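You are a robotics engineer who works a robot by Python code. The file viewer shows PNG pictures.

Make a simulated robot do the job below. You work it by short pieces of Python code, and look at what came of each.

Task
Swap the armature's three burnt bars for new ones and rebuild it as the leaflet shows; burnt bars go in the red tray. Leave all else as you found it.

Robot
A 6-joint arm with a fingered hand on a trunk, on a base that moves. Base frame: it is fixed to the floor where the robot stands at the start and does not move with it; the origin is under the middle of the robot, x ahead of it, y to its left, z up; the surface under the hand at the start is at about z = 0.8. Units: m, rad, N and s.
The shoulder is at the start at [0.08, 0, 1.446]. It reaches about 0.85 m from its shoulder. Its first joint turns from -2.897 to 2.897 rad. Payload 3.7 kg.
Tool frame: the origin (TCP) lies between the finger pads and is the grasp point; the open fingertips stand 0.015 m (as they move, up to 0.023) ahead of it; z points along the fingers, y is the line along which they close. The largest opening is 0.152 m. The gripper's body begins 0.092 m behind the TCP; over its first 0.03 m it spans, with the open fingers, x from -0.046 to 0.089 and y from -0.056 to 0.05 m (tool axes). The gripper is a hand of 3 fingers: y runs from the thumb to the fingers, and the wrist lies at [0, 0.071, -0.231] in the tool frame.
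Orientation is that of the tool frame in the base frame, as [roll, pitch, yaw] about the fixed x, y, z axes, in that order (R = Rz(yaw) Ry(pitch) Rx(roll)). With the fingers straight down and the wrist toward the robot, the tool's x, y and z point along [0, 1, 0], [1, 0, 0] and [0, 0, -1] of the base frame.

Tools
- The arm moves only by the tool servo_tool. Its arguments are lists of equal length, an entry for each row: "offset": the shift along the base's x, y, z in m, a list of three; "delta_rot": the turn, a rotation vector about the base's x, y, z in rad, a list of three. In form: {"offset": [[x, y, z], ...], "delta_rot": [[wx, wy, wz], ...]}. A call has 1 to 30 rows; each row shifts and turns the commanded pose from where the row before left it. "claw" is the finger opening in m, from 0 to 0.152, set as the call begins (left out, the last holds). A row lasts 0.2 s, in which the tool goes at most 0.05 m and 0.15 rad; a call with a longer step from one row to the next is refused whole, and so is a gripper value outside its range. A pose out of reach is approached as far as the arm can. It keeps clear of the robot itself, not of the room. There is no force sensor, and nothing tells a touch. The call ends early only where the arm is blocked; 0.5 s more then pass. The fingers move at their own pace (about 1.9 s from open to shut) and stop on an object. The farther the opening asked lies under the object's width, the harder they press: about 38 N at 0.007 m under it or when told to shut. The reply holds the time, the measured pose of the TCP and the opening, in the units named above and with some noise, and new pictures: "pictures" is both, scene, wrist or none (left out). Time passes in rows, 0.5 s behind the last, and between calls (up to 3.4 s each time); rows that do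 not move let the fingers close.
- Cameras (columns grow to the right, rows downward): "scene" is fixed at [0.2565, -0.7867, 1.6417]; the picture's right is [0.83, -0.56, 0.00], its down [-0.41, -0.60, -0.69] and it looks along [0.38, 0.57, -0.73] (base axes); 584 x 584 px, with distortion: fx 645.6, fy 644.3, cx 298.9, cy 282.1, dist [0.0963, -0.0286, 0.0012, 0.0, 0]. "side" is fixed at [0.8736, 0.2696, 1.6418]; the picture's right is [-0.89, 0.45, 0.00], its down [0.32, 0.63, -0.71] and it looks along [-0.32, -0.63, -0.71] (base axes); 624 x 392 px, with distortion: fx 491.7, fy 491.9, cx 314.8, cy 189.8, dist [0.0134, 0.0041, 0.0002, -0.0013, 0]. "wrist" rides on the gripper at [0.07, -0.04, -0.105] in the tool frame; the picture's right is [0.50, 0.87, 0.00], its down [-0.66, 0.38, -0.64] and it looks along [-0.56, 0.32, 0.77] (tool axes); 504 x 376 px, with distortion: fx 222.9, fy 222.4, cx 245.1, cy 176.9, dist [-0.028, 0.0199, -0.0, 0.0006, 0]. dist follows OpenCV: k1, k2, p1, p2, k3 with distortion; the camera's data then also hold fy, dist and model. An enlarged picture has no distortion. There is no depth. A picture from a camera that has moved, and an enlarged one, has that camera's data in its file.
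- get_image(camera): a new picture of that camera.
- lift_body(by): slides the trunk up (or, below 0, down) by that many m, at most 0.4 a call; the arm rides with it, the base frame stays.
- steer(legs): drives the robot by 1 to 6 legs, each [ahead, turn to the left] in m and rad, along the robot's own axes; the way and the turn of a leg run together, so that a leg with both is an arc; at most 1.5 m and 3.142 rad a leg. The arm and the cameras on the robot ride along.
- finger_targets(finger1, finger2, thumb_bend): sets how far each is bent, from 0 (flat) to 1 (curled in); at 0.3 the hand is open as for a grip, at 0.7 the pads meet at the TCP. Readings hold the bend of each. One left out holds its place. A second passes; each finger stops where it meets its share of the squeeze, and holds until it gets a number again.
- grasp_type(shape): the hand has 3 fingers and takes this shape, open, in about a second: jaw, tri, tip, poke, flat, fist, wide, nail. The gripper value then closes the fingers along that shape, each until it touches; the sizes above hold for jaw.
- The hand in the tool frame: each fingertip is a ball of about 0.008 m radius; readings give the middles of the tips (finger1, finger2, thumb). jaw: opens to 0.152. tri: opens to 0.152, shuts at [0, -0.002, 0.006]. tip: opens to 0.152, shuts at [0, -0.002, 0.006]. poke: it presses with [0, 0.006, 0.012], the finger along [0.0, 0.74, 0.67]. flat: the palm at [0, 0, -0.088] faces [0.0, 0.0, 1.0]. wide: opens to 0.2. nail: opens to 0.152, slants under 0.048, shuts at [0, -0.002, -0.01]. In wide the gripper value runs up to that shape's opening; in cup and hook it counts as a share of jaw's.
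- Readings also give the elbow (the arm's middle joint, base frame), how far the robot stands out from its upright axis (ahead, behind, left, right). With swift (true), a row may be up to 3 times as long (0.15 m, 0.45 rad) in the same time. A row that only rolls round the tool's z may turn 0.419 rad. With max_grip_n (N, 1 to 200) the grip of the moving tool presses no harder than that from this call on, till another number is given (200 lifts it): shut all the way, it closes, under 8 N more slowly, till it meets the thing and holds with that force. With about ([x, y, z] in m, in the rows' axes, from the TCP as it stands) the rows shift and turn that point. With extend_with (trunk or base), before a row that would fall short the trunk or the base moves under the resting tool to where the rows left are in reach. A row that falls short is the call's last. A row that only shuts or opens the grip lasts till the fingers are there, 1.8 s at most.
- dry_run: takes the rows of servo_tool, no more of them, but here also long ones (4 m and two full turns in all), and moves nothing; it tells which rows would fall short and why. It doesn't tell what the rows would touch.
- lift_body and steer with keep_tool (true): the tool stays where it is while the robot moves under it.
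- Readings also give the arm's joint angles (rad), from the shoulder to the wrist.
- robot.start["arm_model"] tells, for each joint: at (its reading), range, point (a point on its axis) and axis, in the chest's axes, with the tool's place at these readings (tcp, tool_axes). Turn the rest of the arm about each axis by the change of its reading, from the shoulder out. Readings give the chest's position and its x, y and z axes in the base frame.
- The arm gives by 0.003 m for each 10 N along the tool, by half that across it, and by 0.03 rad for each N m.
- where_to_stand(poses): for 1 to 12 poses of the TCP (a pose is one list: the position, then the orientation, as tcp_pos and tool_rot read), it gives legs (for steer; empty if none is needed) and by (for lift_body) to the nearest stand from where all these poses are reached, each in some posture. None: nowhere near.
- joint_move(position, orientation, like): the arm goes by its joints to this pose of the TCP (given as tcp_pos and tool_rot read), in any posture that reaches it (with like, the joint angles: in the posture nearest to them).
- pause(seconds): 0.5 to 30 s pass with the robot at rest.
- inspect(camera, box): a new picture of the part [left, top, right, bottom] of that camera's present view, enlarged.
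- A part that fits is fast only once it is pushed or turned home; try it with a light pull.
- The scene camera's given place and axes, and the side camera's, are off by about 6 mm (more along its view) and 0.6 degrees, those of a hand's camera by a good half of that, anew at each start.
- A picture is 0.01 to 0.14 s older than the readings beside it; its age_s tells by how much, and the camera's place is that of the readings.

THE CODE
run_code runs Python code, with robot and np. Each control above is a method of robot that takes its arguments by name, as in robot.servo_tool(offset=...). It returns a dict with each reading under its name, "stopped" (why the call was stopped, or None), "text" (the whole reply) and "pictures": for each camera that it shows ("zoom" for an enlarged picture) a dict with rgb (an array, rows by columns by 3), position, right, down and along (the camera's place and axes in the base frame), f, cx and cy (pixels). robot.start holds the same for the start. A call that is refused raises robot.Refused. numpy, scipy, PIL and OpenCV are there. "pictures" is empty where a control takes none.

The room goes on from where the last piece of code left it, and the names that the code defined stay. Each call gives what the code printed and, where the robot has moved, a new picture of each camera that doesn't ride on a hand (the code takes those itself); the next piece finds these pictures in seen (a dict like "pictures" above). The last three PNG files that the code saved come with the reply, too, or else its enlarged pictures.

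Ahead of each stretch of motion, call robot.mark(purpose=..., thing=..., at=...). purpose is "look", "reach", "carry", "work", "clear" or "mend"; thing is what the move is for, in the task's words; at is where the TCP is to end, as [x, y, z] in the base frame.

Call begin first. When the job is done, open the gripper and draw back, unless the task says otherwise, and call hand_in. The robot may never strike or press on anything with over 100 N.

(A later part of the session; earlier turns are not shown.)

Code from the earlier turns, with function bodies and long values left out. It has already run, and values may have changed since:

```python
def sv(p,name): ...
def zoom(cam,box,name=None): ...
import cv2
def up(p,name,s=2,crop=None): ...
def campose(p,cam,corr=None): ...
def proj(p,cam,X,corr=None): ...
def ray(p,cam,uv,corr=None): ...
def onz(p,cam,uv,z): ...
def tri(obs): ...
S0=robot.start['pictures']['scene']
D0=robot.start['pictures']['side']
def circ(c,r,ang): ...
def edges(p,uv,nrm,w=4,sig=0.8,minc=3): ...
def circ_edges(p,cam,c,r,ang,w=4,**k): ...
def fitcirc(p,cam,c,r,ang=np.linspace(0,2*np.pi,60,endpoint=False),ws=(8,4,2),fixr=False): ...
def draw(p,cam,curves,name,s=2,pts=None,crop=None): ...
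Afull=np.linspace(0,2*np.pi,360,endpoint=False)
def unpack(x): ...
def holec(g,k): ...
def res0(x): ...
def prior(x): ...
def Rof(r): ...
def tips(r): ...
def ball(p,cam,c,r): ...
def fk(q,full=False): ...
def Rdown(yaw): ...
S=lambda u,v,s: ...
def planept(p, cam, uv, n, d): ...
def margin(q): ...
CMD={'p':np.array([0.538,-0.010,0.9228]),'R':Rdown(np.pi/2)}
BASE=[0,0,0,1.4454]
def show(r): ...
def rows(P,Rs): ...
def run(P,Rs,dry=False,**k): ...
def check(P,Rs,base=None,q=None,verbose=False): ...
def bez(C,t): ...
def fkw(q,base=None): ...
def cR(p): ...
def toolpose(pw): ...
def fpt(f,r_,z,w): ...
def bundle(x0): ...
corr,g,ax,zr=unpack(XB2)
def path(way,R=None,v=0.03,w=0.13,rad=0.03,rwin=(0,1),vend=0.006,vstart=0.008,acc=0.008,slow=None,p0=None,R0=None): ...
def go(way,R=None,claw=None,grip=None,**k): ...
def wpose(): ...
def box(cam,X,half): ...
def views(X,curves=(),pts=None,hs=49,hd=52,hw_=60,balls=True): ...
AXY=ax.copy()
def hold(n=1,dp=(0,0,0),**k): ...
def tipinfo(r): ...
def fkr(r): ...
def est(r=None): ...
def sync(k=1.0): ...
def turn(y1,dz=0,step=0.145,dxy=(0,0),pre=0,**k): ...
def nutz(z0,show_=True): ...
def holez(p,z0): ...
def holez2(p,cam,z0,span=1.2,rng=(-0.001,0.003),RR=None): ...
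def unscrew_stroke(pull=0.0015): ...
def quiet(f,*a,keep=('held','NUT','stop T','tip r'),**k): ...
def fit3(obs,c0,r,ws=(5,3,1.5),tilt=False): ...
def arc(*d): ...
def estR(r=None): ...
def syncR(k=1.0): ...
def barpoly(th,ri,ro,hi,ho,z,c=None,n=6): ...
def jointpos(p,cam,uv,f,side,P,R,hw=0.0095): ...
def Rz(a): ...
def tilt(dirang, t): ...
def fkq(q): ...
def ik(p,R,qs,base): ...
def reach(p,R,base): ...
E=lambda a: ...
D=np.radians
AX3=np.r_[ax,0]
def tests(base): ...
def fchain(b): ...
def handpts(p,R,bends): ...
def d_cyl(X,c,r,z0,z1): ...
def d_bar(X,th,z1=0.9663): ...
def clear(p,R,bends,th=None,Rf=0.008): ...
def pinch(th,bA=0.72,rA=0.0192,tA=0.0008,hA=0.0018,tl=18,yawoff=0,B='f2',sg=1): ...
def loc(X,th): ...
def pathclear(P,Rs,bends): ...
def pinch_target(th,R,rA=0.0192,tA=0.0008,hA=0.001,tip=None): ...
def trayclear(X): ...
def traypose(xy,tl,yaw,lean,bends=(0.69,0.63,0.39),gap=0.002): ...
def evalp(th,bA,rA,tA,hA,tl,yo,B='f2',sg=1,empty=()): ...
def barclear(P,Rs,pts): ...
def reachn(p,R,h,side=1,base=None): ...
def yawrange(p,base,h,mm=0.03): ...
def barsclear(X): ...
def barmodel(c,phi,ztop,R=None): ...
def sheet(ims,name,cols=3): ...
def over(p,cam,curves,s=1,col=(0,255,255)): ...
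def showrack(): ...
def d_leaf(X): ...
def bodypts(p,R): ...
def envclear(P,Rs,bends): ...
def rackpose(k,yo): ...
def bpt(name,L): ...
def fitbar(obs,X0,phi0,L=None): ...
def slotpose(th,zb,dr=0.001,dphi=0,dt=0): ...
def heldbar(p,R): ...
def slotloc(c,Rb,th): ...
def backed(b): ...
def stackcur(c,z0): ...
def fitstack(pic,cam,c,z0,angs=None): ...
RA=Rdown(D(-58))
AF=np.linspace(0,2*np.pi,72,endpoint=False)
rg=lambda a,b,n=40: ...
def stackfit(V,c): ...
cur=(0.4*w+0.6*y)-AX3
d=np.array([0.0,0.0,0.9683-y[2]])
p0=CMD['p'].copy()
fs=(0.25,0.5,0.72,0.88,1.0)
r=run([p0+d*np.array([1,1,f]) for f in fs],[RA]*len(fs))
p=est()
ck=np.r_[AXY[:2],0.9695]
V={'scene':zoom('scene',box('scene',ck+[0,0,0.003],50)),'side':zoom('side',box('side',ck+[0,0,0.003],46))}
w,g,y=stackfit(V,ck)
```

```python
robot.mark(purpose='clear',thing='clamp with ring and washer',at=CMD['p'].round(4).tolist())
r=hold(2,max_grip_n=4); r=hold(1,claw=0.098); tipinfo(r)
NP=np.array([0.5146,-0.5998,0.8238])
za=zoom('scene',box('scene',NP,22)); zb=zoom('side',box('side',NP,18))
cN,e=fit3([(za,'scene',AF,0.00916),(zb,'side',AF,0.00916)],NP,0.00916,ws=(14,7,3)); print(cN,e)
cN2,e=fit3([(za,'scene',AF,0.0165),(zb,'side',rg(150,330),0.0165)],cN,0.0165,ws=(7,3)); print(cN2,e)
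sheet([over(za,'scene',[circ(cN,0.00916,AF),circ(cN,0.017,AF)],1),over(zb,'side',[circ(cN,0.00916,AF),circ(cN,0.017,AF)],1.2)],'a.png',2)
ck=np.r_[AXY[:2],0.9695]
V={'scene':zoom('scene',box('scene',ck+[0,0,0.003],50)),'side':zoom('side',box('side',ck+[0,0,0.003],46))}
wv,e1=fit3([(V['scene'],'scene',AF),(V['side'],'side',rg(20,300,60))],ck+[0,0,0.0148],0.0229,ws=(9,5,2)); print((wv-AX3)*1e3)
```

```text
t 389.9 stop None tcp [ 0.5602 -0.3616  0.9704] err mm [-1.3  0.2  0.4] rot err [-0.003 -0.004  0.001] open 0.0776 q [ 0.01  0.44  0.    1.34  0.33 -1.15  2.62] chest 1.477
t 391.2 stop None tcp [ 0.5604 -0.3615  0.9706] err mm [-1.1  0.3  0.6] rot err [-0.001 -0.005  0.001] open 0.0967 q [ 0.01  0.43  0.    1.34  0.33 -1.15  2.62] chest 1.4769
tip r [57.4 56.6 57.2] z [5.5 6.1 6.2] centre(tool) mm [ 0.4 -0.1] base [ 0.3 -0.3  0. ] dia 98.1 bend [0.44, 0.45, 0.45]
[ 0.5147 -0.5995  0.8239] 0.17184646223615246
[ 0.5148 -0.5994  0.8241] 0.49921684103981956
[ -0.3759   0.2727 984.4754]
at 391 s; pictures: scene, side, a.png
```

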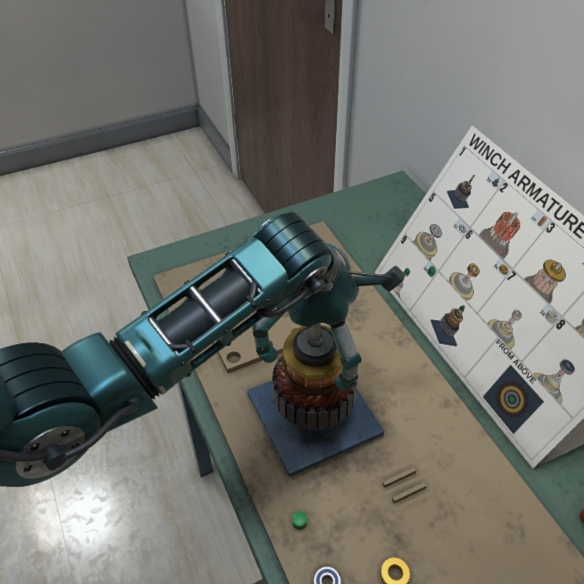

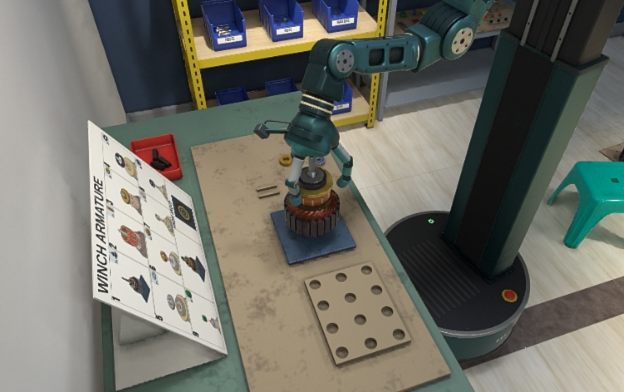

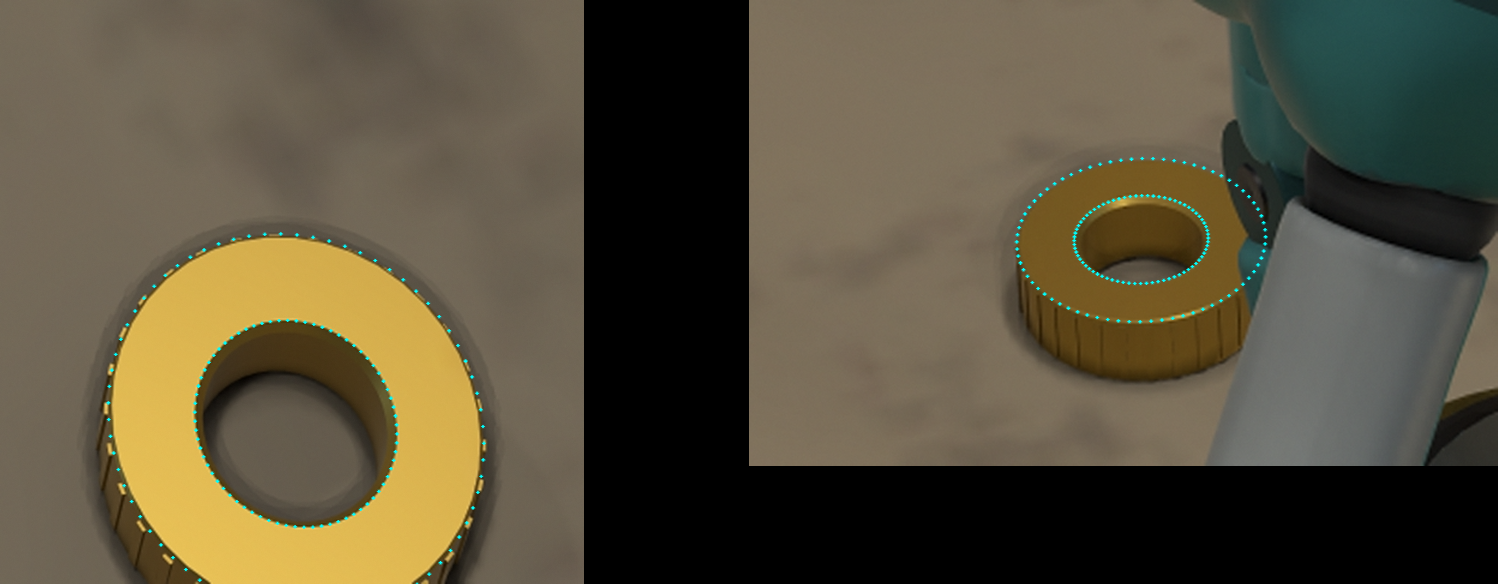

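```python
CMD['p']=CMD['p']+0.4*(est()-CMD['p'])
NP=np.array([0.5147,-0.5995,0.8239]); pN=np.r_[NP[:2],0.8270]; RK=Rdown(D(-92)); p0=CMD['p'].copy()
way=[p0+[0,0,0.035],p0+[0,-0.10,0.035],pN+[0,0,0.08],pN+[0,0,0.018]]
P,Rs=path(way,RK,v=0.04,rad=[0.02,0.06,0.05],rwin=(0.3,0.9),vend=0.006); check(P,Rs); pathclear(P,Rs,(0.445,)*3)
def stackclear(P,Rs,b,extra=()):
    m=1
    for a,b_ in zip(P,Rs):
        X=np.concatenate(handpts(a,b_,(b,)*3))
        for rr,zt in ((0.0415,0.9695),(0.029,0.981),(0.023,0.9845))+tuple(extra): m=min(m,d_cyl(X,ax,rr,0.9,zt).min()-0.009)
    return round(m*1e3,1)
print(stackclear(P,Rs,0.445))
robot.mark(purpose='reach',thing='nut',at=pN.round(4).tolist())
r=run(P,Rs); BASE[3]=r['chest position'][2]
p=est(); R=estR(); print('est err',((p-CMD['p'])*1e3).round(1))
ZW=zoom('wrist',box('wrist',NP,60)); cw,rw,e,n=fitcirc(ZW,'wrist',NP,0.00916,ws=(20,8,3)); print(cw,rw,e,toolpose(ZW)[0] if False else '')
draw(ZW,'wrist',[circ(NP,0.00916,AF),circ(NP,0.017,AF)],'c.png',1.6)
za=zoom('scene',[267,303,365,401]); sheet([cv2.resize(za['rgb'],None,fx=1.3,fy=1.3)],'a.png',1)
ck=np.r_[AXY[:2],0.9695]
V={'scene':zoom('scene',box('scene',ck+[0,0,0.003],50)),'side':zoom('side',box('side',ck+[0,0,0.003],46))}
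w,g,y=stackfit(V,ck)
```

```text
rows 13 min margin 0.355 joint 7 row 1, max err 0.0000, min elbow 0.85 end q [ 0.49  0.43  0.    0.85  0.39 -0.66  2.54]
{'f1 shaft': 40.4, 'f1 ring': 13.4, 'f2 shaft': 34.3, 'f2 ring': 14.2, 'th shaft': 33.0, 'th ring': 14.7, 'palm': -98.0}
7.0
t 394.9 stop None tcp [ 0.5157 -0.5995  0.8446] err mm [ 1.   0.  -0.4] rot err [-0.002 -0.002  0.001] open 0.0966 q [ 0.49  0.43  0.    0.86  0.39 -0.66  2.53] chest 1.4769
est err [-0.4 -0.8 -0.4]
numpy/_core/fromnumeric.py:3860: RuntimeWarning: Mean of empty slice.
  return _methods._mean(a, axis=axis, dtype=dtype,
numpy/_core/_methods.py:144: RuntimeWarning: invalid value encountered in scalar divide
  ret = ret.dtype.type(ret / rcount)
[ 0.5147 -0.5995  0.8239] 0.00916 nan 
washer [ -0.36   0.25 984.49] 0.2 ring [ -0.23   0.28 980.74] 0.16 clamp [ -0.43   0.07 969.51] 0.19
at 395 s; pictures: scene, side, c.png, a.png, b.png
```

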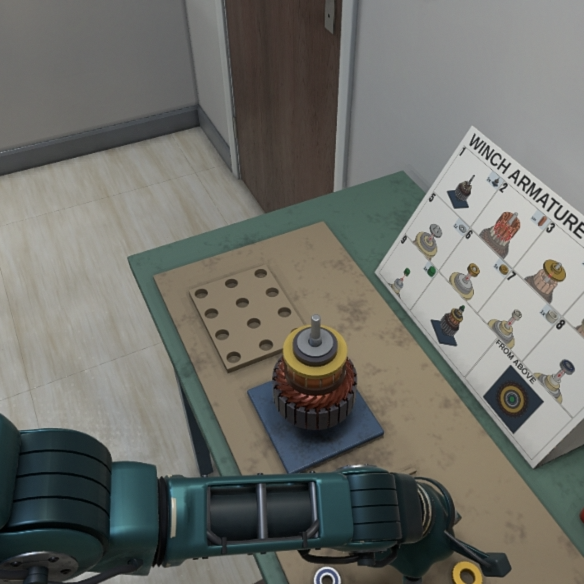

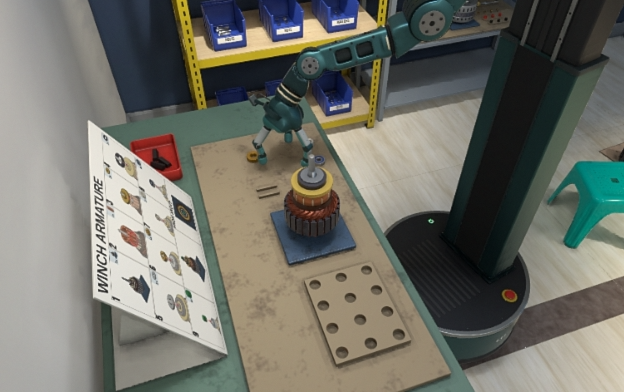

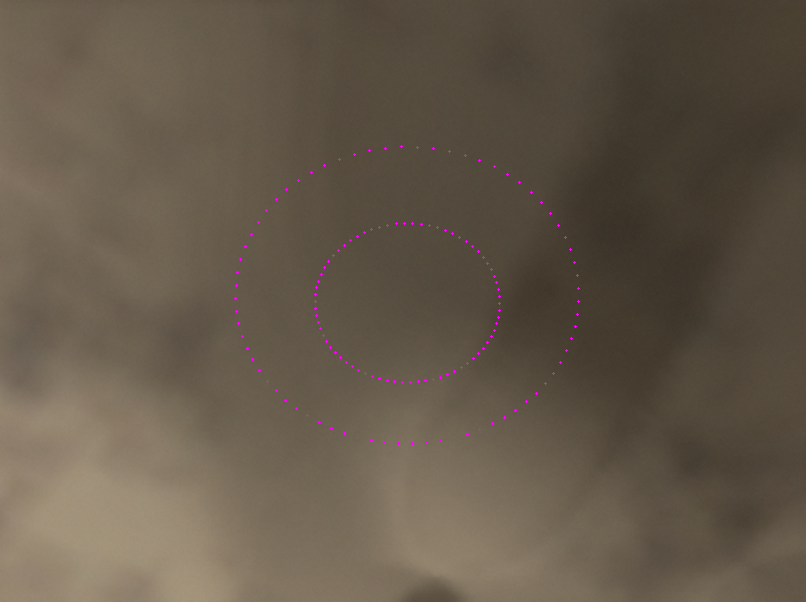

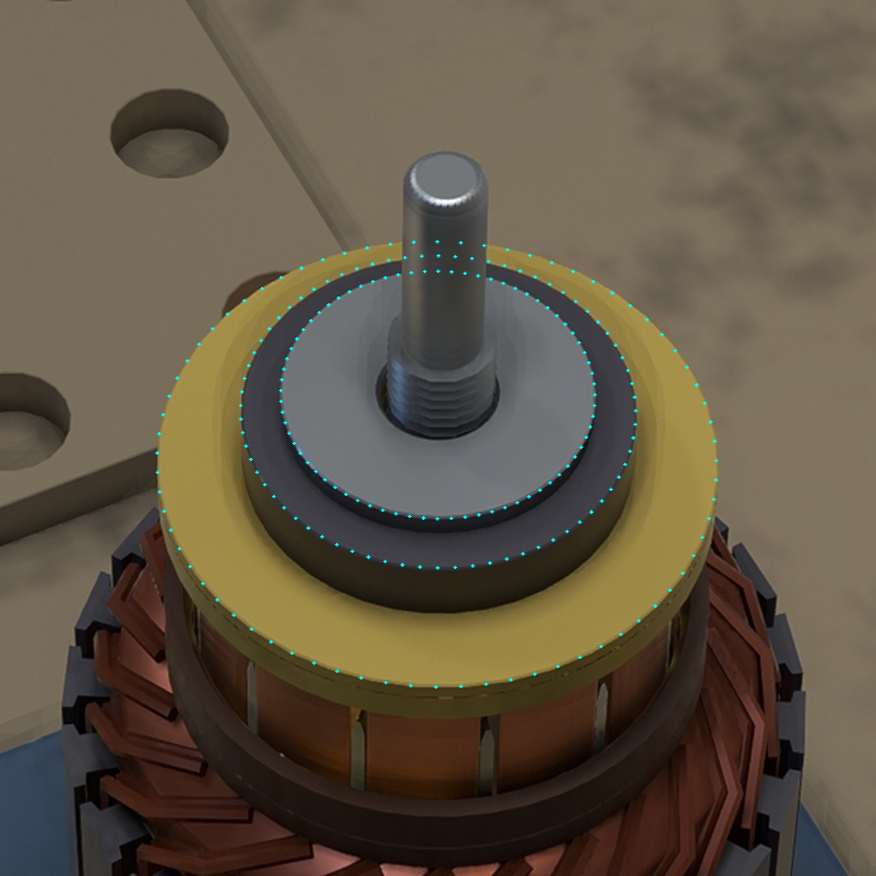

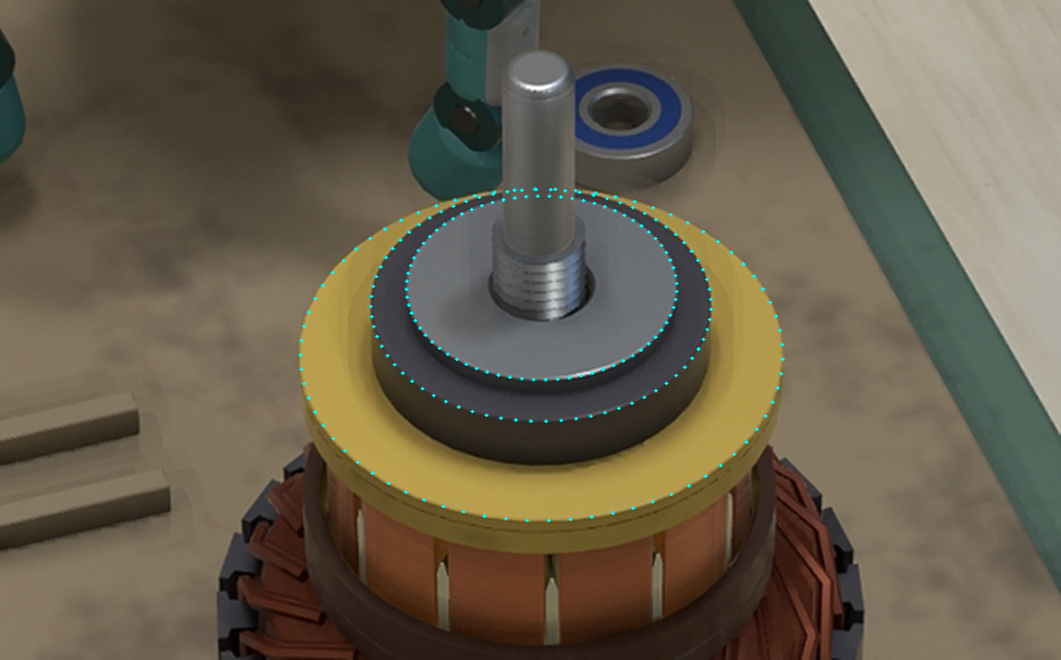

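```python
X,e=tri([(S0,'scene',(467,572)),(D0,'side',(252,155))]); print(X,e)
NP=onz(D0,'side',(252,155),0.8239)[0]; print(NP)
za=zoom('scene',box('scene',NP,26)); zb=zoom('side',box('side',NP,22))
Wf=robot.get_image(camera='wrist')['pictures']['wrist']; sv(Wf,'c.png')
sheet([over(za,'scene',[circ(NP,0.00916,AF),circ(NP,0.017,AF)],1),over(zb,'side',[circ(NP,0.00916,AF),circ(NP,0.017,AF)],1.2)],'a.png',2)
z=zoom('side',[225,120,355,202],'b.png')
print([np.array(a).round(3).tolist() for a in P])
```

```text
[ 0.5859 -0.647   0.8272] [np.float64(0.0011413169505498097), np.float64(0.0011413169505497414)]
[ 0.5855 -0.6517  0.8239]
[[0.561, -0.362, 0.981], [0.561, -0.366, 0.999], [0.561, -0.39, 1.005], [0.561, -0.422, 1.005], [0.557, -0.459, 0.997], [0.55, -0.493, 0.982], [0.541, -0.522, 0.962], [0.531, -0.55, 0.942], [0.522, -0.577, 0.919], [0.517, -0.593, 0.894], [0.515, -0.599, 0.871], [0.515, -0.6, 0.854], [0.515, -0.6, 0.845]]
at 395 s; pictures: c.png, a.png, b.png
```

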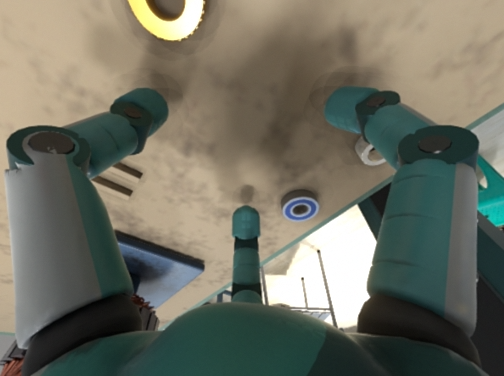

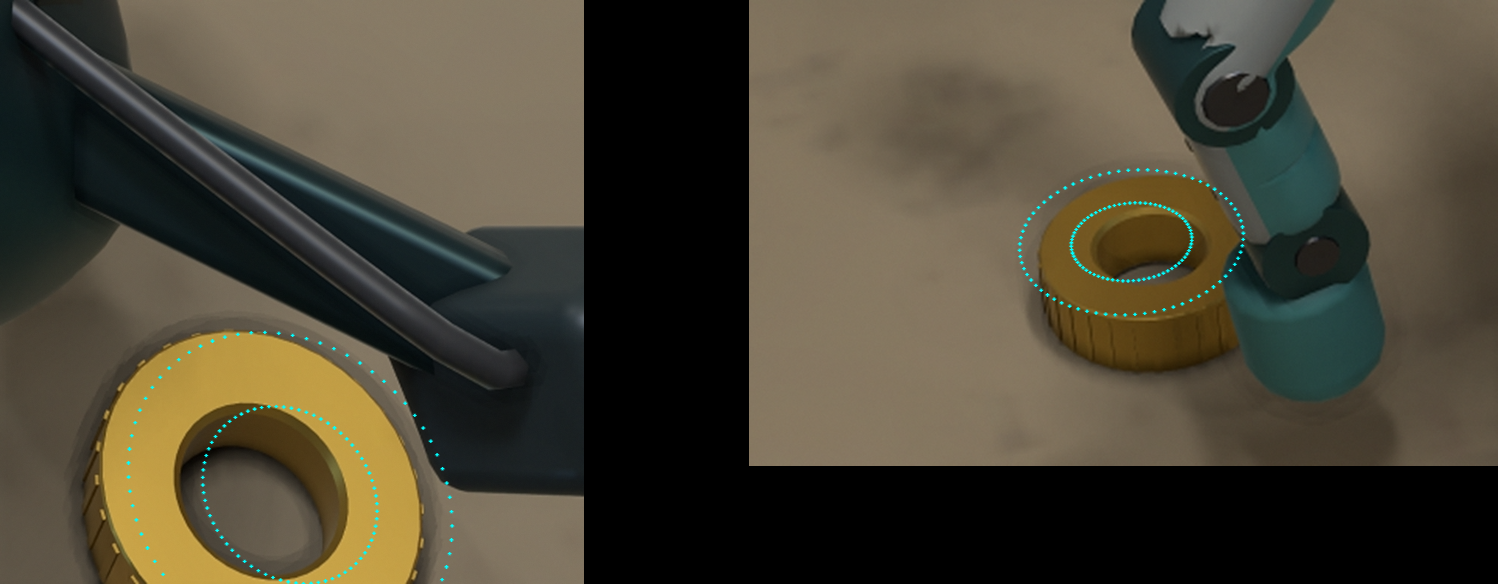

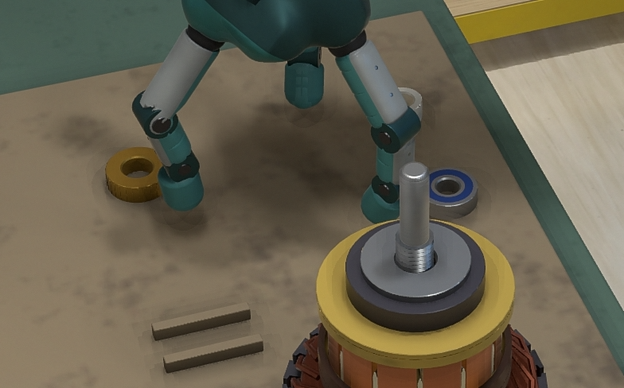

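```python
c0=onz(za,'scene',(262,492),0.8239)[0]
cN,e=fit3([(za,'scene',AF,0.00916),(zb,'side',rg(150,430),0.00916)],c0,0.00916,ws=(10,5,3)); print(cN,e)
NP=np.r_[cN[:2],0.8239]; pN=np.r_[NP[:2],0.8270]
sheet([over(za,'scene',[circ(NP,0.00916,AF),circ(NP,0.017,AF)],1),over(zb,'side',[circ(NP,0.00916,AF),circ(NP,0.017,AF)],1.2)],'a.png',2)
for h in (1.478,1.44,1.42,1.40,1.38):
    print(h,[(yw,reachn(pN,Rdown(D(yw)),h)) for yw in (-100,-92,-84)])
```

```text
[ 0.5832 -0.6497  0.8238] 0.13536282509516667
1.478 [(-100, 'x'), (-92, 'x'), (-84, 'x')]
1.44 [(-100, 'x'), (-92, 'x'), (-84, 'x')]
1.42 [(-100, 'x'), (-92, 'x'), (-84, 'x')]
1.4 [(-100, (0.05, 7, 2.69)), (-92, (-0.05, 4, 2.39)), (-84, 'x')]
1.38 [(-100, (0.24, 7, 2.76)), (-92, (0.24, 7, 2.53)), (-84, (0.17, 4, 2.31))]
at 395 s; pictures: a.png
```

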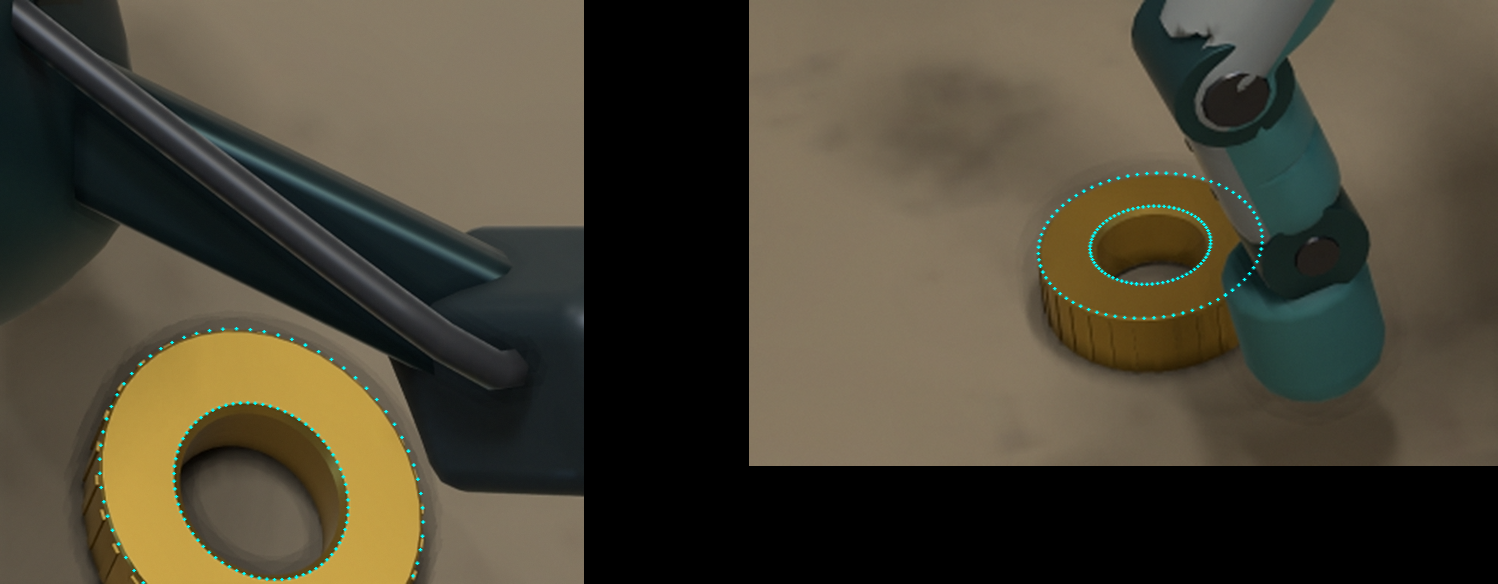

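```python
robot.mark(purpose='reach',thing='nut',at=pN.round(4).tolist())
r=robot.lift_body(by=-0.097,keep_tool=True); BASE[3]=r['chest position'][2]; show(r)
p=est(); R=estR(); print('est err',((p-CMD['p'])*1e3).round(1))
CMD['p']=CMD['p']+0.7*(p-CMD['p']); syncR(0.7)
RK=Rdown(D(-94)); p0=CMD['p'].copy()
P,Rs=path([0.5*(p0+pN)+[0,0,0.022],pN+[0,0,0.027],pN+[0,0,0.015]],RK,v=0.025,rad=[0.03,0.01],vend=0.004); check(P,Rs); print([np.array(a).round(3).tolist() for a in P])
r=run(P,Rs,claw=0.048,max_grip_n=10); BASE[3]=r['chest position'][2]; tipinfo(r)
p=est(); R=estR(); print('est err',((p-CMD['p'])*1e3).round(1))
ZW=zoom('wrist',box('wrist',NP,80)); cw,rw,e,n=fitcirc(ZW,'wrist',NP,0.00916,ws=(20,8,3)); print(cw,rw,e,toolpose(robot.get_image(camera='wrist')['pictures']['wrist'])[0])
draw(ZW,'wrist',[circ(NP,0.00916,AF),circ(NP,0.017,AF)],'c.png',1.6)
```

```text
t 396.9 stop None tcp [ 0.5157 -0.6005  0.8459] err mm [ 1.  -1.   0.9] rot err [-0.002 -0.002  0.001] open 0.0966 q [ 0.49  0.35  0.    1.36  0.27 -1.06  2.72] chest 1.382
est err [ 0.  -0.5  0.9]
syncR [-0.0018 -0.0011  0.001 ]
rows 6 min margin 0.289 joint 7 row 0, max err 0.0000, min elbow 0.75 end q [ 0.52  0.69  0.    0.75  0.33 -0.8   2.62]
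[[0.523, -0.606, 0.849], [0.537, -0.616, 0.853], [0.556, -0.63, 0.857], [0.573, -0.642, 0.855], [0.583, -0.649, 0.849], [0.583, -0.65, 0.842]]
t 398.6 stop None tcp [ 0.5853 -0.6497  0.8391] err mm [ 2.1 -0.  -2.9] rot err [-0.005 -0.     0.002] open 0.0462 q [ 0.52  0.68  0.    0.76  0.32 -0.8   2.62] chest 1.3821
tip r [27.9 28.5 29.3] z [5.3 5.3 5.1] centre(tool) mm [-0.4 -0.7] base [ 0.7  0.3 -0. ] dia 41.2 bend [0.6, 0.6, 0.58]
est err [ 1.2 -0.2 -1.8]
[ 0.5841 -0.6503  0.8239] 0.008700433188734733 0.616210708804782 [ 0.5857 -0.6504  0.841 ]
at 399 s; pictures: scene, side, c.png
```

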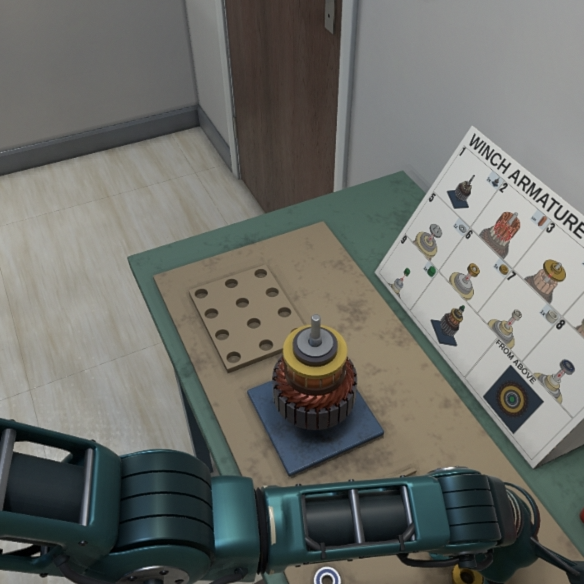

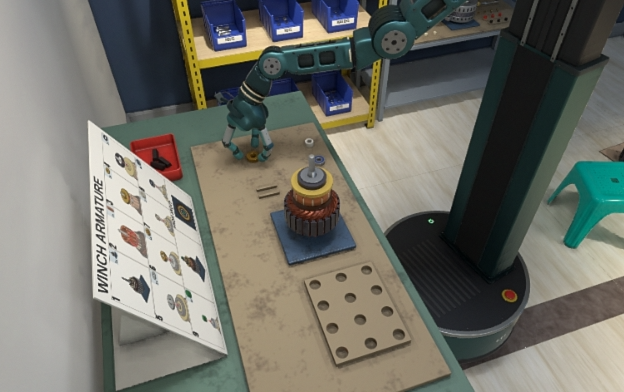

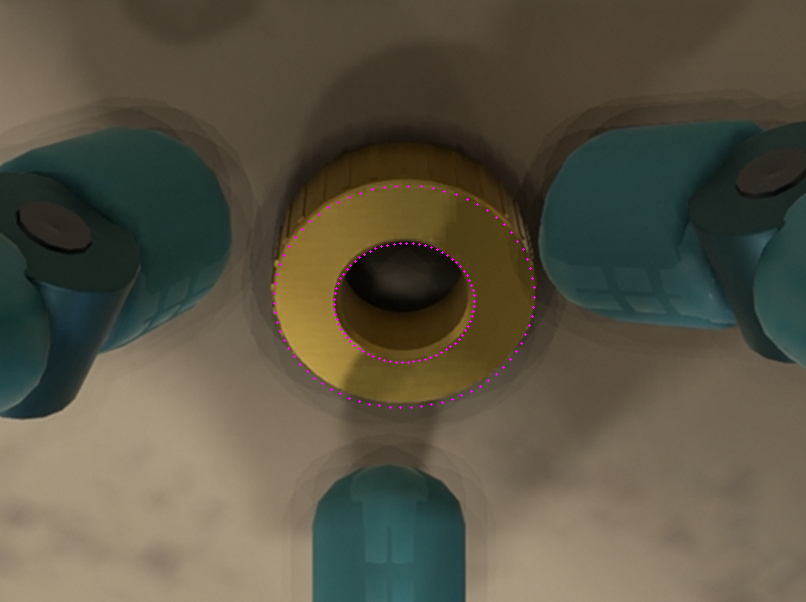

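```python
CMD['p']=CMD['p']+np.array([0.0012,-0.0001,-0.0008])
d=pN-CMD['p']; fs=(0.25,0.58,0.85,1.0)
r=run([CMD['p']+d*np.array([1,1,f]) for f in fs],[RK]*len(fs)); tipinfo(r)
p=est(); R=estR(); print('est err',((p-CMD['p'])*1e3).round(1),p)
ZS=zoom('side',box('side',NP+[0,0,0.004],24)); tp=p+np.array(r['fingertips'])@R.T; draw(ZS,'side',[circ(NP,0.017,AF)],'b.png',1.7,pts=tp); print(tp)
```

```text
t 399.7 stop None tcp [ 0.5847 -0.6488  0.8276] err mm [1.5 0.9 0.6] rot err [-0.007 -0.     0.002] open 0.0471 q [ 0.52  0.71  0.    0.66  0.35 -0.74  2.59] chest 1.3821
tip r [32.4 32.8 31.1] z [5.5 5.5 5.9] centre(tool) mm [-0.2  1. ] base [-1.   0.3 -0. ] dia 48.2 bend [0.58, 0.57, 0.58]
est err [0.5 0.5 1.5] [ 0.5837 -0.6492  0.8285]
[[ 0.5661 -0.6764  0.8231]
 [ 0.5695 -0.6197  0.8228]
 [ 0.6148 -0.6508  0.8226]]
at 400 s; pictures: scene, side, b.png
```

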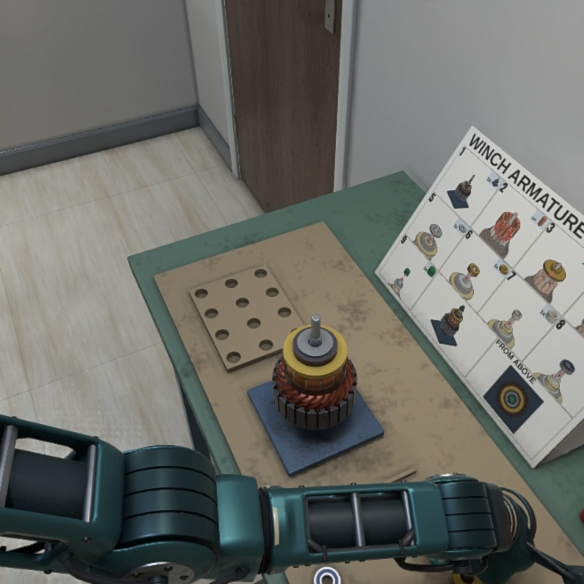

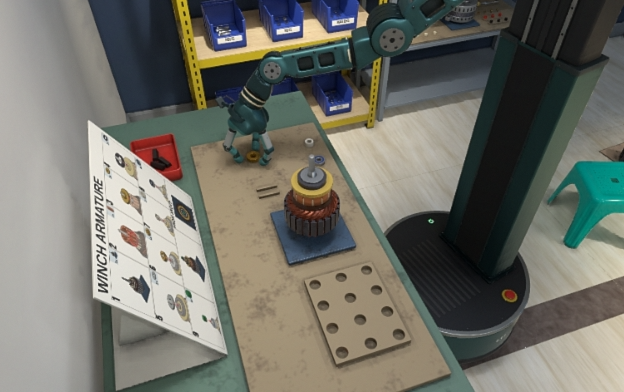

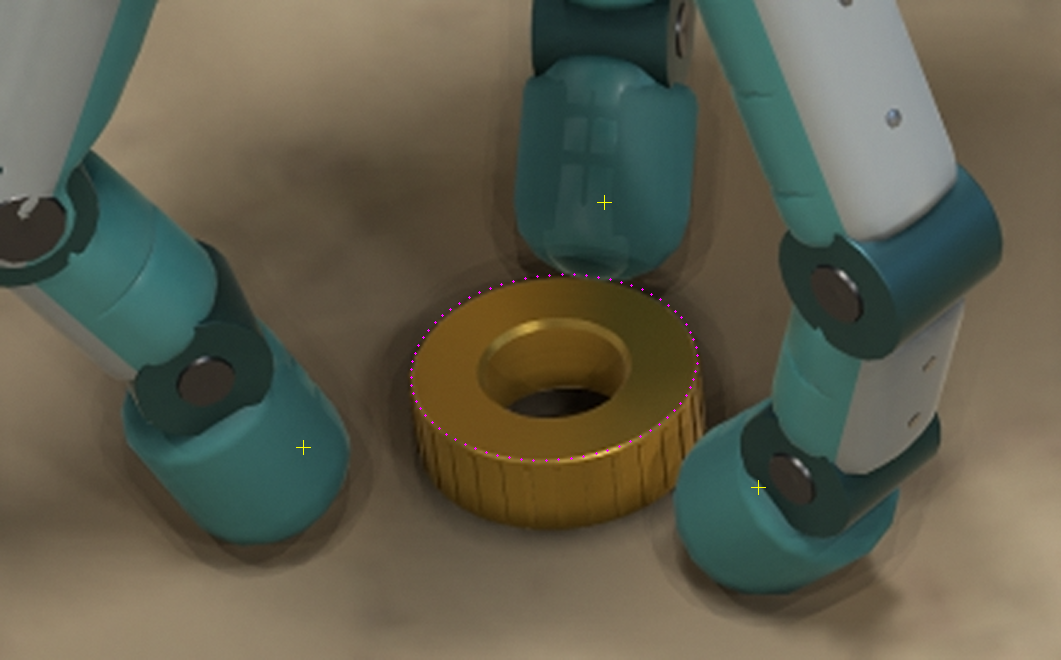

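```python
r=hold(1,dp=(0,0,-0.0012)); p=est(); print(p)
r=hold(1,claw=0.0,max_grip_n=8); tipinfo(r)
p=est(); R=estR(); print(p, (p+np.array(r['fingertips'])@R.T)[:,2])
ZS=zoom('side',box('side',NP+[0,0,0.004],24)); draw(ZS,'side',[circ(NP,0.017,AF)],'a.png',1.7)
ZW0=zoom('wrist',box('wrist',NP,70)); draw(ZW0,'wrist',[circ(NP,0.00916,AF),circ(NP,0.017,AF)],'c.png',1.6)
```

```text
t 400.2 stop None tcp [ 0.5843 -0.6489  0.8274] err mm [1.1 0.8 1.6] rot err [-0.007 -0.001  0.002] open 0.0475 q [ 0.52  0.7   0.    0.67  0.35 -0.74  2.59] chest 1.3821
[ 0.583  -0.6494  0.8279]
t 401.1 stop None tcp [ 0.5849 -0.6503  0.828 ] err mm [ 1.7 -0.6  2.2] rot err [-0.008 -0.007  0.001] open 0.0276 q [ 0.52  0.71  0.    0.66  0.35 -0.73  2.58] chest 1.3821
tip r [24.1 26.  21.6] z [6.2 5.6 7.4] centre(tool) mm [-1.1  2.3] base [-2.2  1.2 -0. ] dia 31.9 bend [0.61, 0.61, 0.64]
[ 0.5846 -0.6503  0.8288] [0.8226 0.823  0.8215]
at 401 s; pictures: scene, side, a.png, c.png
```

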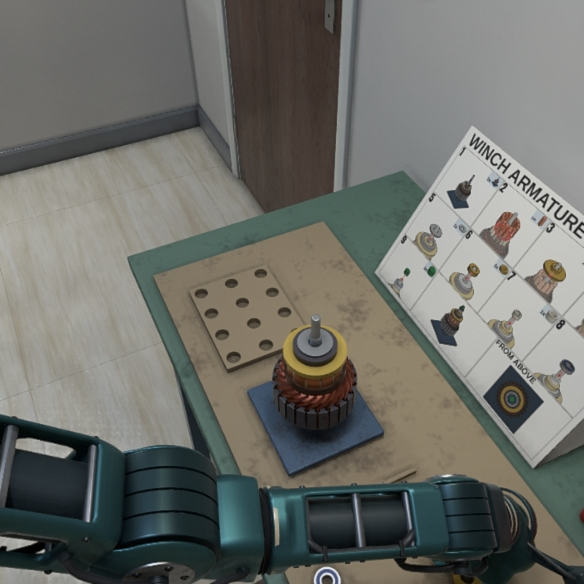

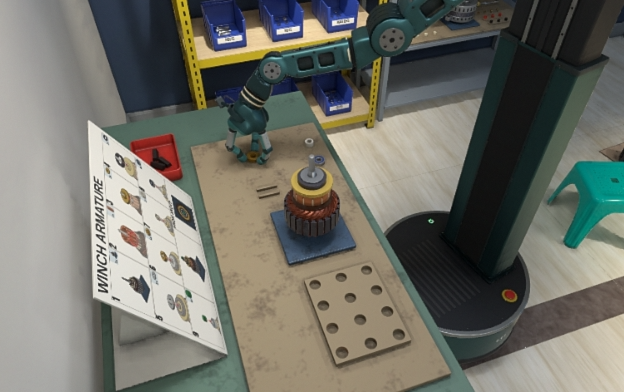

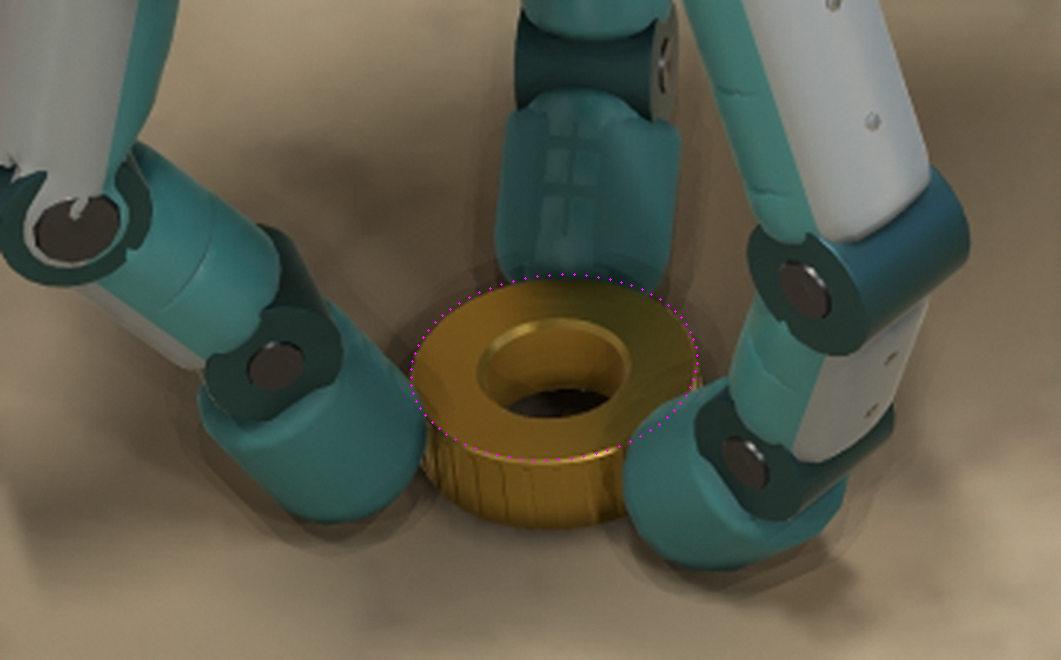

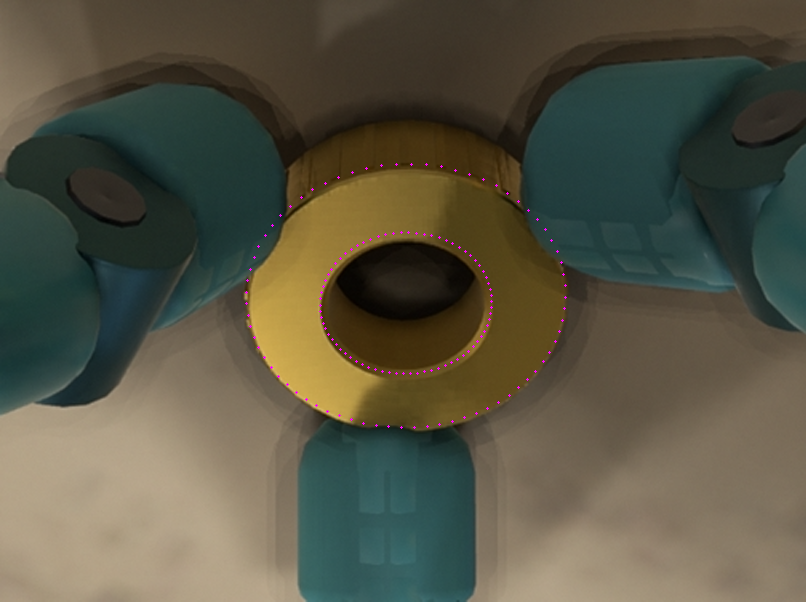

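```python
robot.mark(purpose='carry',thing='nut',at=[round(float(AXY[0]),4),round(float(AXY[1]),4),1.008])
p0=CMD['p'].copy(); r=run([p0+[0,0,h] for h in (0.001,0.003,0.006,0.010,0.013,0.015)],[CMD['R']]*6); tipinfo(r)
p=est(); R=estR(); print(p)
cn=NP+[0,0,p[2]-0.8288]
ZS=zoom('side',box('side',cn,24)); draw(ZS,'side',[circ(cn,0.017,AF)],'a.png',1.7)
ZW1=zoom('wrist',box('wrist',cn,70)); draw(ZW1,'wrist',[circ(cn,0.00916,AF),circ(cn,0.017,AF)],'c.png',1.6)
cn2,e=fit3([(ZS,'side',AF,0.00916),(ZW1,'wrist',AF,0.00916)],cn,0.00916,ws=(12,6,3)); print(cn2,e,R.T@(cn2-p))
```

```text
t 402.6 stop None tcp [ 0.5832 -0.651   0.8391] err mm [-0.  -1.3 -1.7] rot err [-0.    -0.002  0.001] open 0.0282 q [ 0.53  0.68  0.    0.78  0.33 -0.81  2.62] chest 1.3821
tip r [23.  24.4 19.8] z [6.1 6.4 5.5] centre(tool) mm [-0.8  2.6] base [-2.6  1.  -0. ] dia 28.9 bend [0.62, 0.62, 0.64]
[ 0.5816 -0.6508  0.8406]
[ 0.5803 -0.6496  0.8369] 0.2230878783001043 [-0.0011  0.0014  0.0037]
at 403 s; pictures: scene, side, a.png, c.png
```

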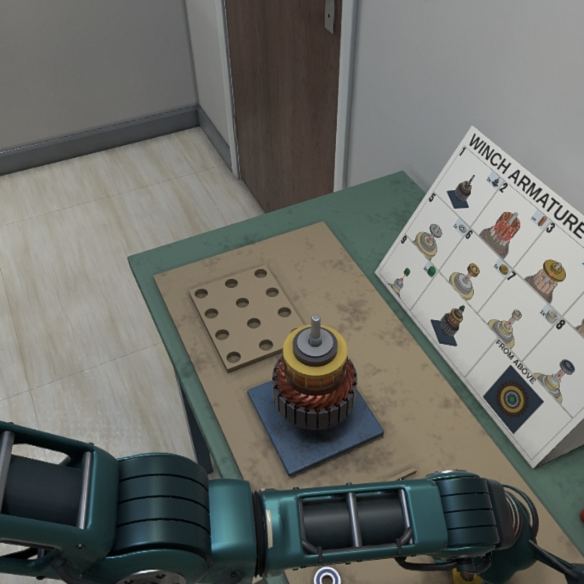

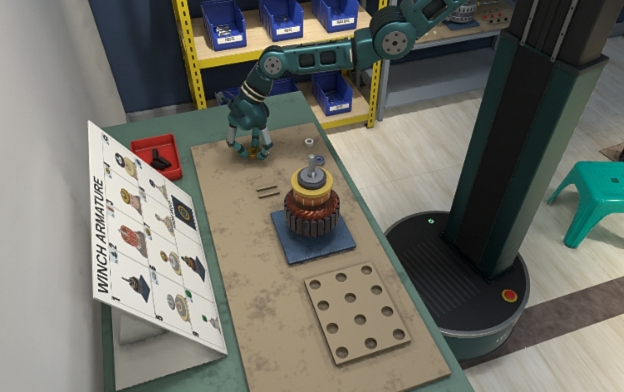

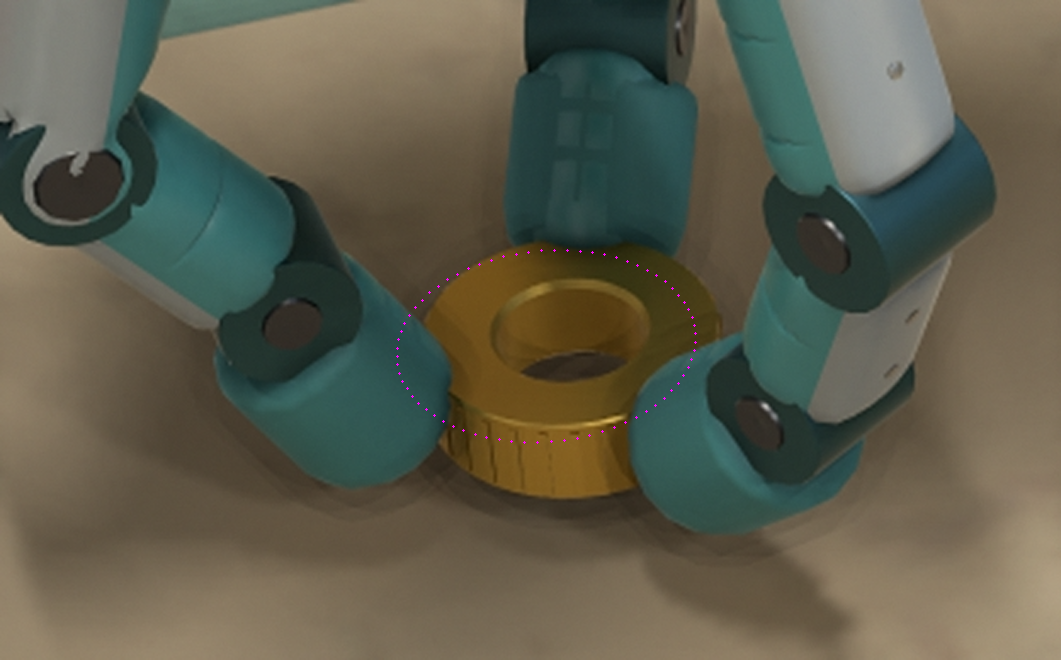

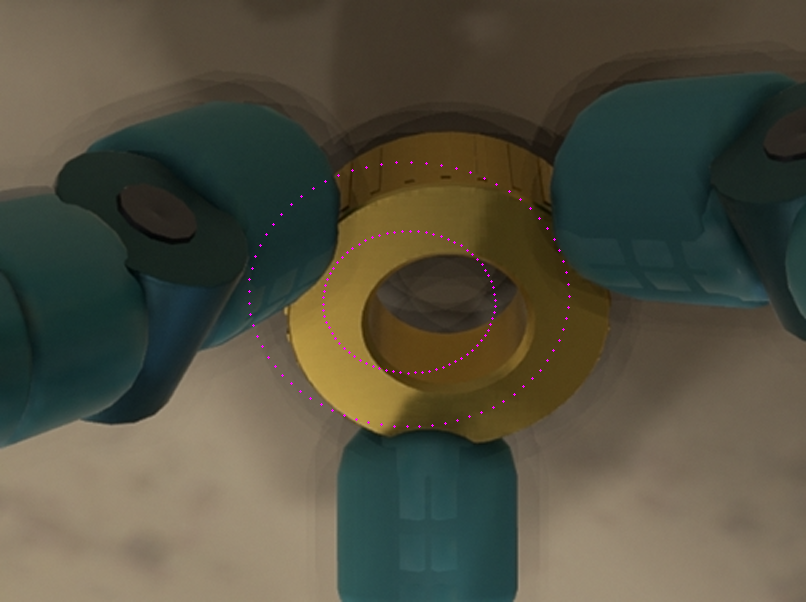

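```python
WB=[185,110,305,200]
def wshot(): return zoom('wrist',WB)
def intool(pic,rr,cT0,ang=AF,fixr=True):
    """centre of a held part's top circle in the tool frame, from the wrist picture alone (radius known)"""
    W=robot.get_image(camera='wrist')['pictures']['wrist']; pw,Rw=toolpose(W)
    c,e=fit3([(pic,'wrist',ang,rr)],pw+Rw@cT0,rr,ws=(10,5,2)); return Rw.T@(c-pw),e
nT=R.T@(cn2-p)
w0=wshot(); print(intool(w0,0.00916,nT))
r=robot.lift_body(by=1.478-BASE[3])
CMD['p']=CMD['p']+[0,0,r['chest position'][2]-BASE[3]]; BASE[3]=r['chest position'][2]; show(r); tipinfo(r)
w1=wshot(); print(intool(w1,0.00916,nT))
sheet([w0['rgb'],w1['rgb']],'c.png',2)
```

```text
(array([-0.0011,  0.0028,  0.0047]), np.float64(0.39695670035230984))
t 404.3 stop None tcp [ 0.5817 -0.6509  0.9349] err mm [-1.5 -1.2  0.5] rot err [-0.    -0.002  0.001] open 0.0282 q [ 0.53  0.68  0.    0.78  0.33 -0.82  2.62] chest 1.4757
tip r [23.  24.4 19.8] z [6.1 6.4 5.5] centre(tool) mm [-0.8  2.6] base [-2.6  1.  -0. ] dia 28.9 bend [0.62, 0.62, 0.64]
(array([-0.0012,  0.0029,  0.0048]), np.float64(0.34979365749102886))
at 404 s; pictures: scene, side, c.png
```

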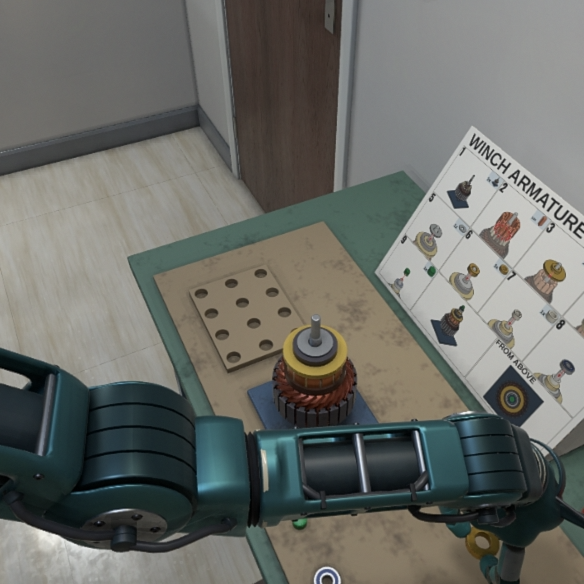

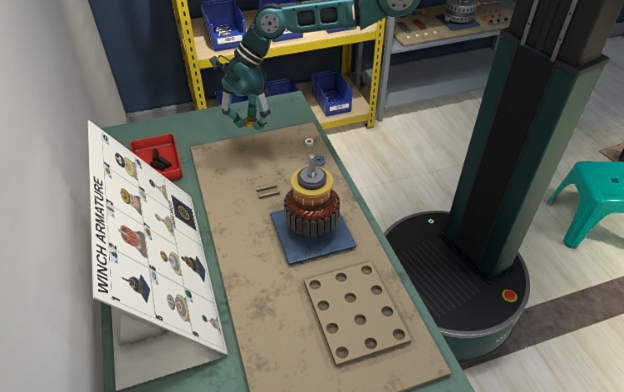

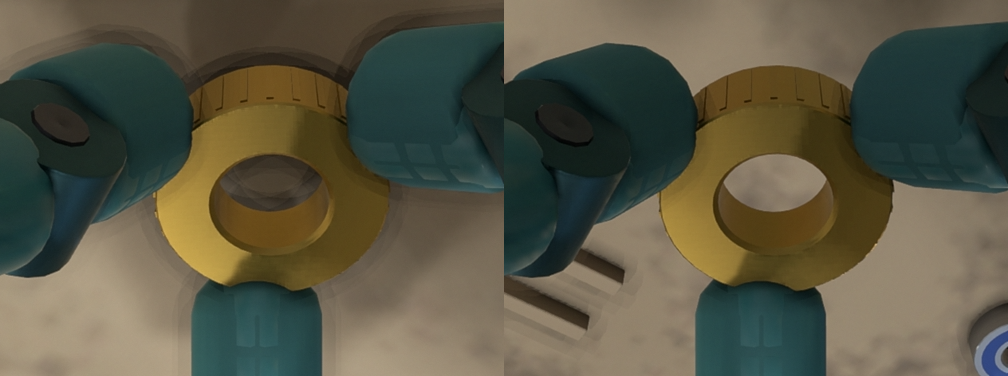

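```python
nT=np.array([-0.0011,0.0022,0.0042])
CMD['p']=CMD['p']+0.5*(est()-CMD['p']); syncR(0.5)
print(yawrange(np.r_[AXY[:2],1.008],BASE[:3],BASE[3]),yawrange(np.r_[AXY[:2],0.998],BASE[:3],BASE[3]))
RA=Rdown(D(0)); pA=np.r_[AXY[:2],1.0475]-RA@nT; p0=CMD['p'].copy()
way=[[0.570,-0.50,1.055],pA+[0,0,0.012],pA]
P,Rs=path(way,RA,v=0.035,rad=[0.1,0.014],rwin=(0.0,0.92),vend=0.004,vstart=0.005,acc=0.006); check(P,Rs); pathclear(P,Rs,(0.62,)*3)
print(min(d_cyl(circ(a+b@nT-[0,0,0.0103],0.017,Afull[::6]),ax,0.006,0.9,1.031).min() for a,b in zip(P,Rs)))
r=run(P,Rs); BASE[3]=r['chest position'][2]; tipinfo(r)
p=est(); R=estR(); print('est err',((p-CMD['p'])*1e3).round(1)); cn=p+R@nT; print(cn-AX3)
V=views(cn-[0,0,0.008],curves=[circ(cn,0.00916,AF),circ(cn,0.017,AF),circ(np.r_[AXY[:2],1.031],0.005,AF[::3])],hs=30,hd=28,hw_=60)
```

```text
syncR [ 0.0001 -0.0007  0.0008]
[[-72, 48], [148, 196]] [[-72, 44], [152, 196]]
rows 18 min margin 0.151 joint 6 row 14, max err 0.0000, min elbow 0.81 end q [ 0.08  0.68  0.    1.21  0.72 -1.81  1.79]
{'f1 shaft': 15.1, 'f1 ring': 71.5, 'f2 shaft': 13.6, 'f2 ring': 71.5, 'th shaft': 16.8, 'th ring': 71.5, 'palm': -3.4}
0.012626955294131737
t 408.5 stop None tcp [ 0.5641 -0.361   1.0527] err mm [ 2.5 -0.5  1. ] rot err [-0.001  0.004 -0.002] open 0.0282 q [ 0.08  0.68  0.    1.21  0.72 -1.81  1.79] chest 1.4757
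tip r [23.  23.9 19.8] z [6.1 4.8 5.5] centre(tool) mm [-0.5  2.4] base [-0.5 -2.4  0. ] dia 28.5 bend [0.62, 0.62, 0.64]
est err [ 1.6 -0.9  1. ]
[ 0.0016 -0.0009  1.0485]
at 409 s; pictures: scene, side, a.png, b.png, c.png
```

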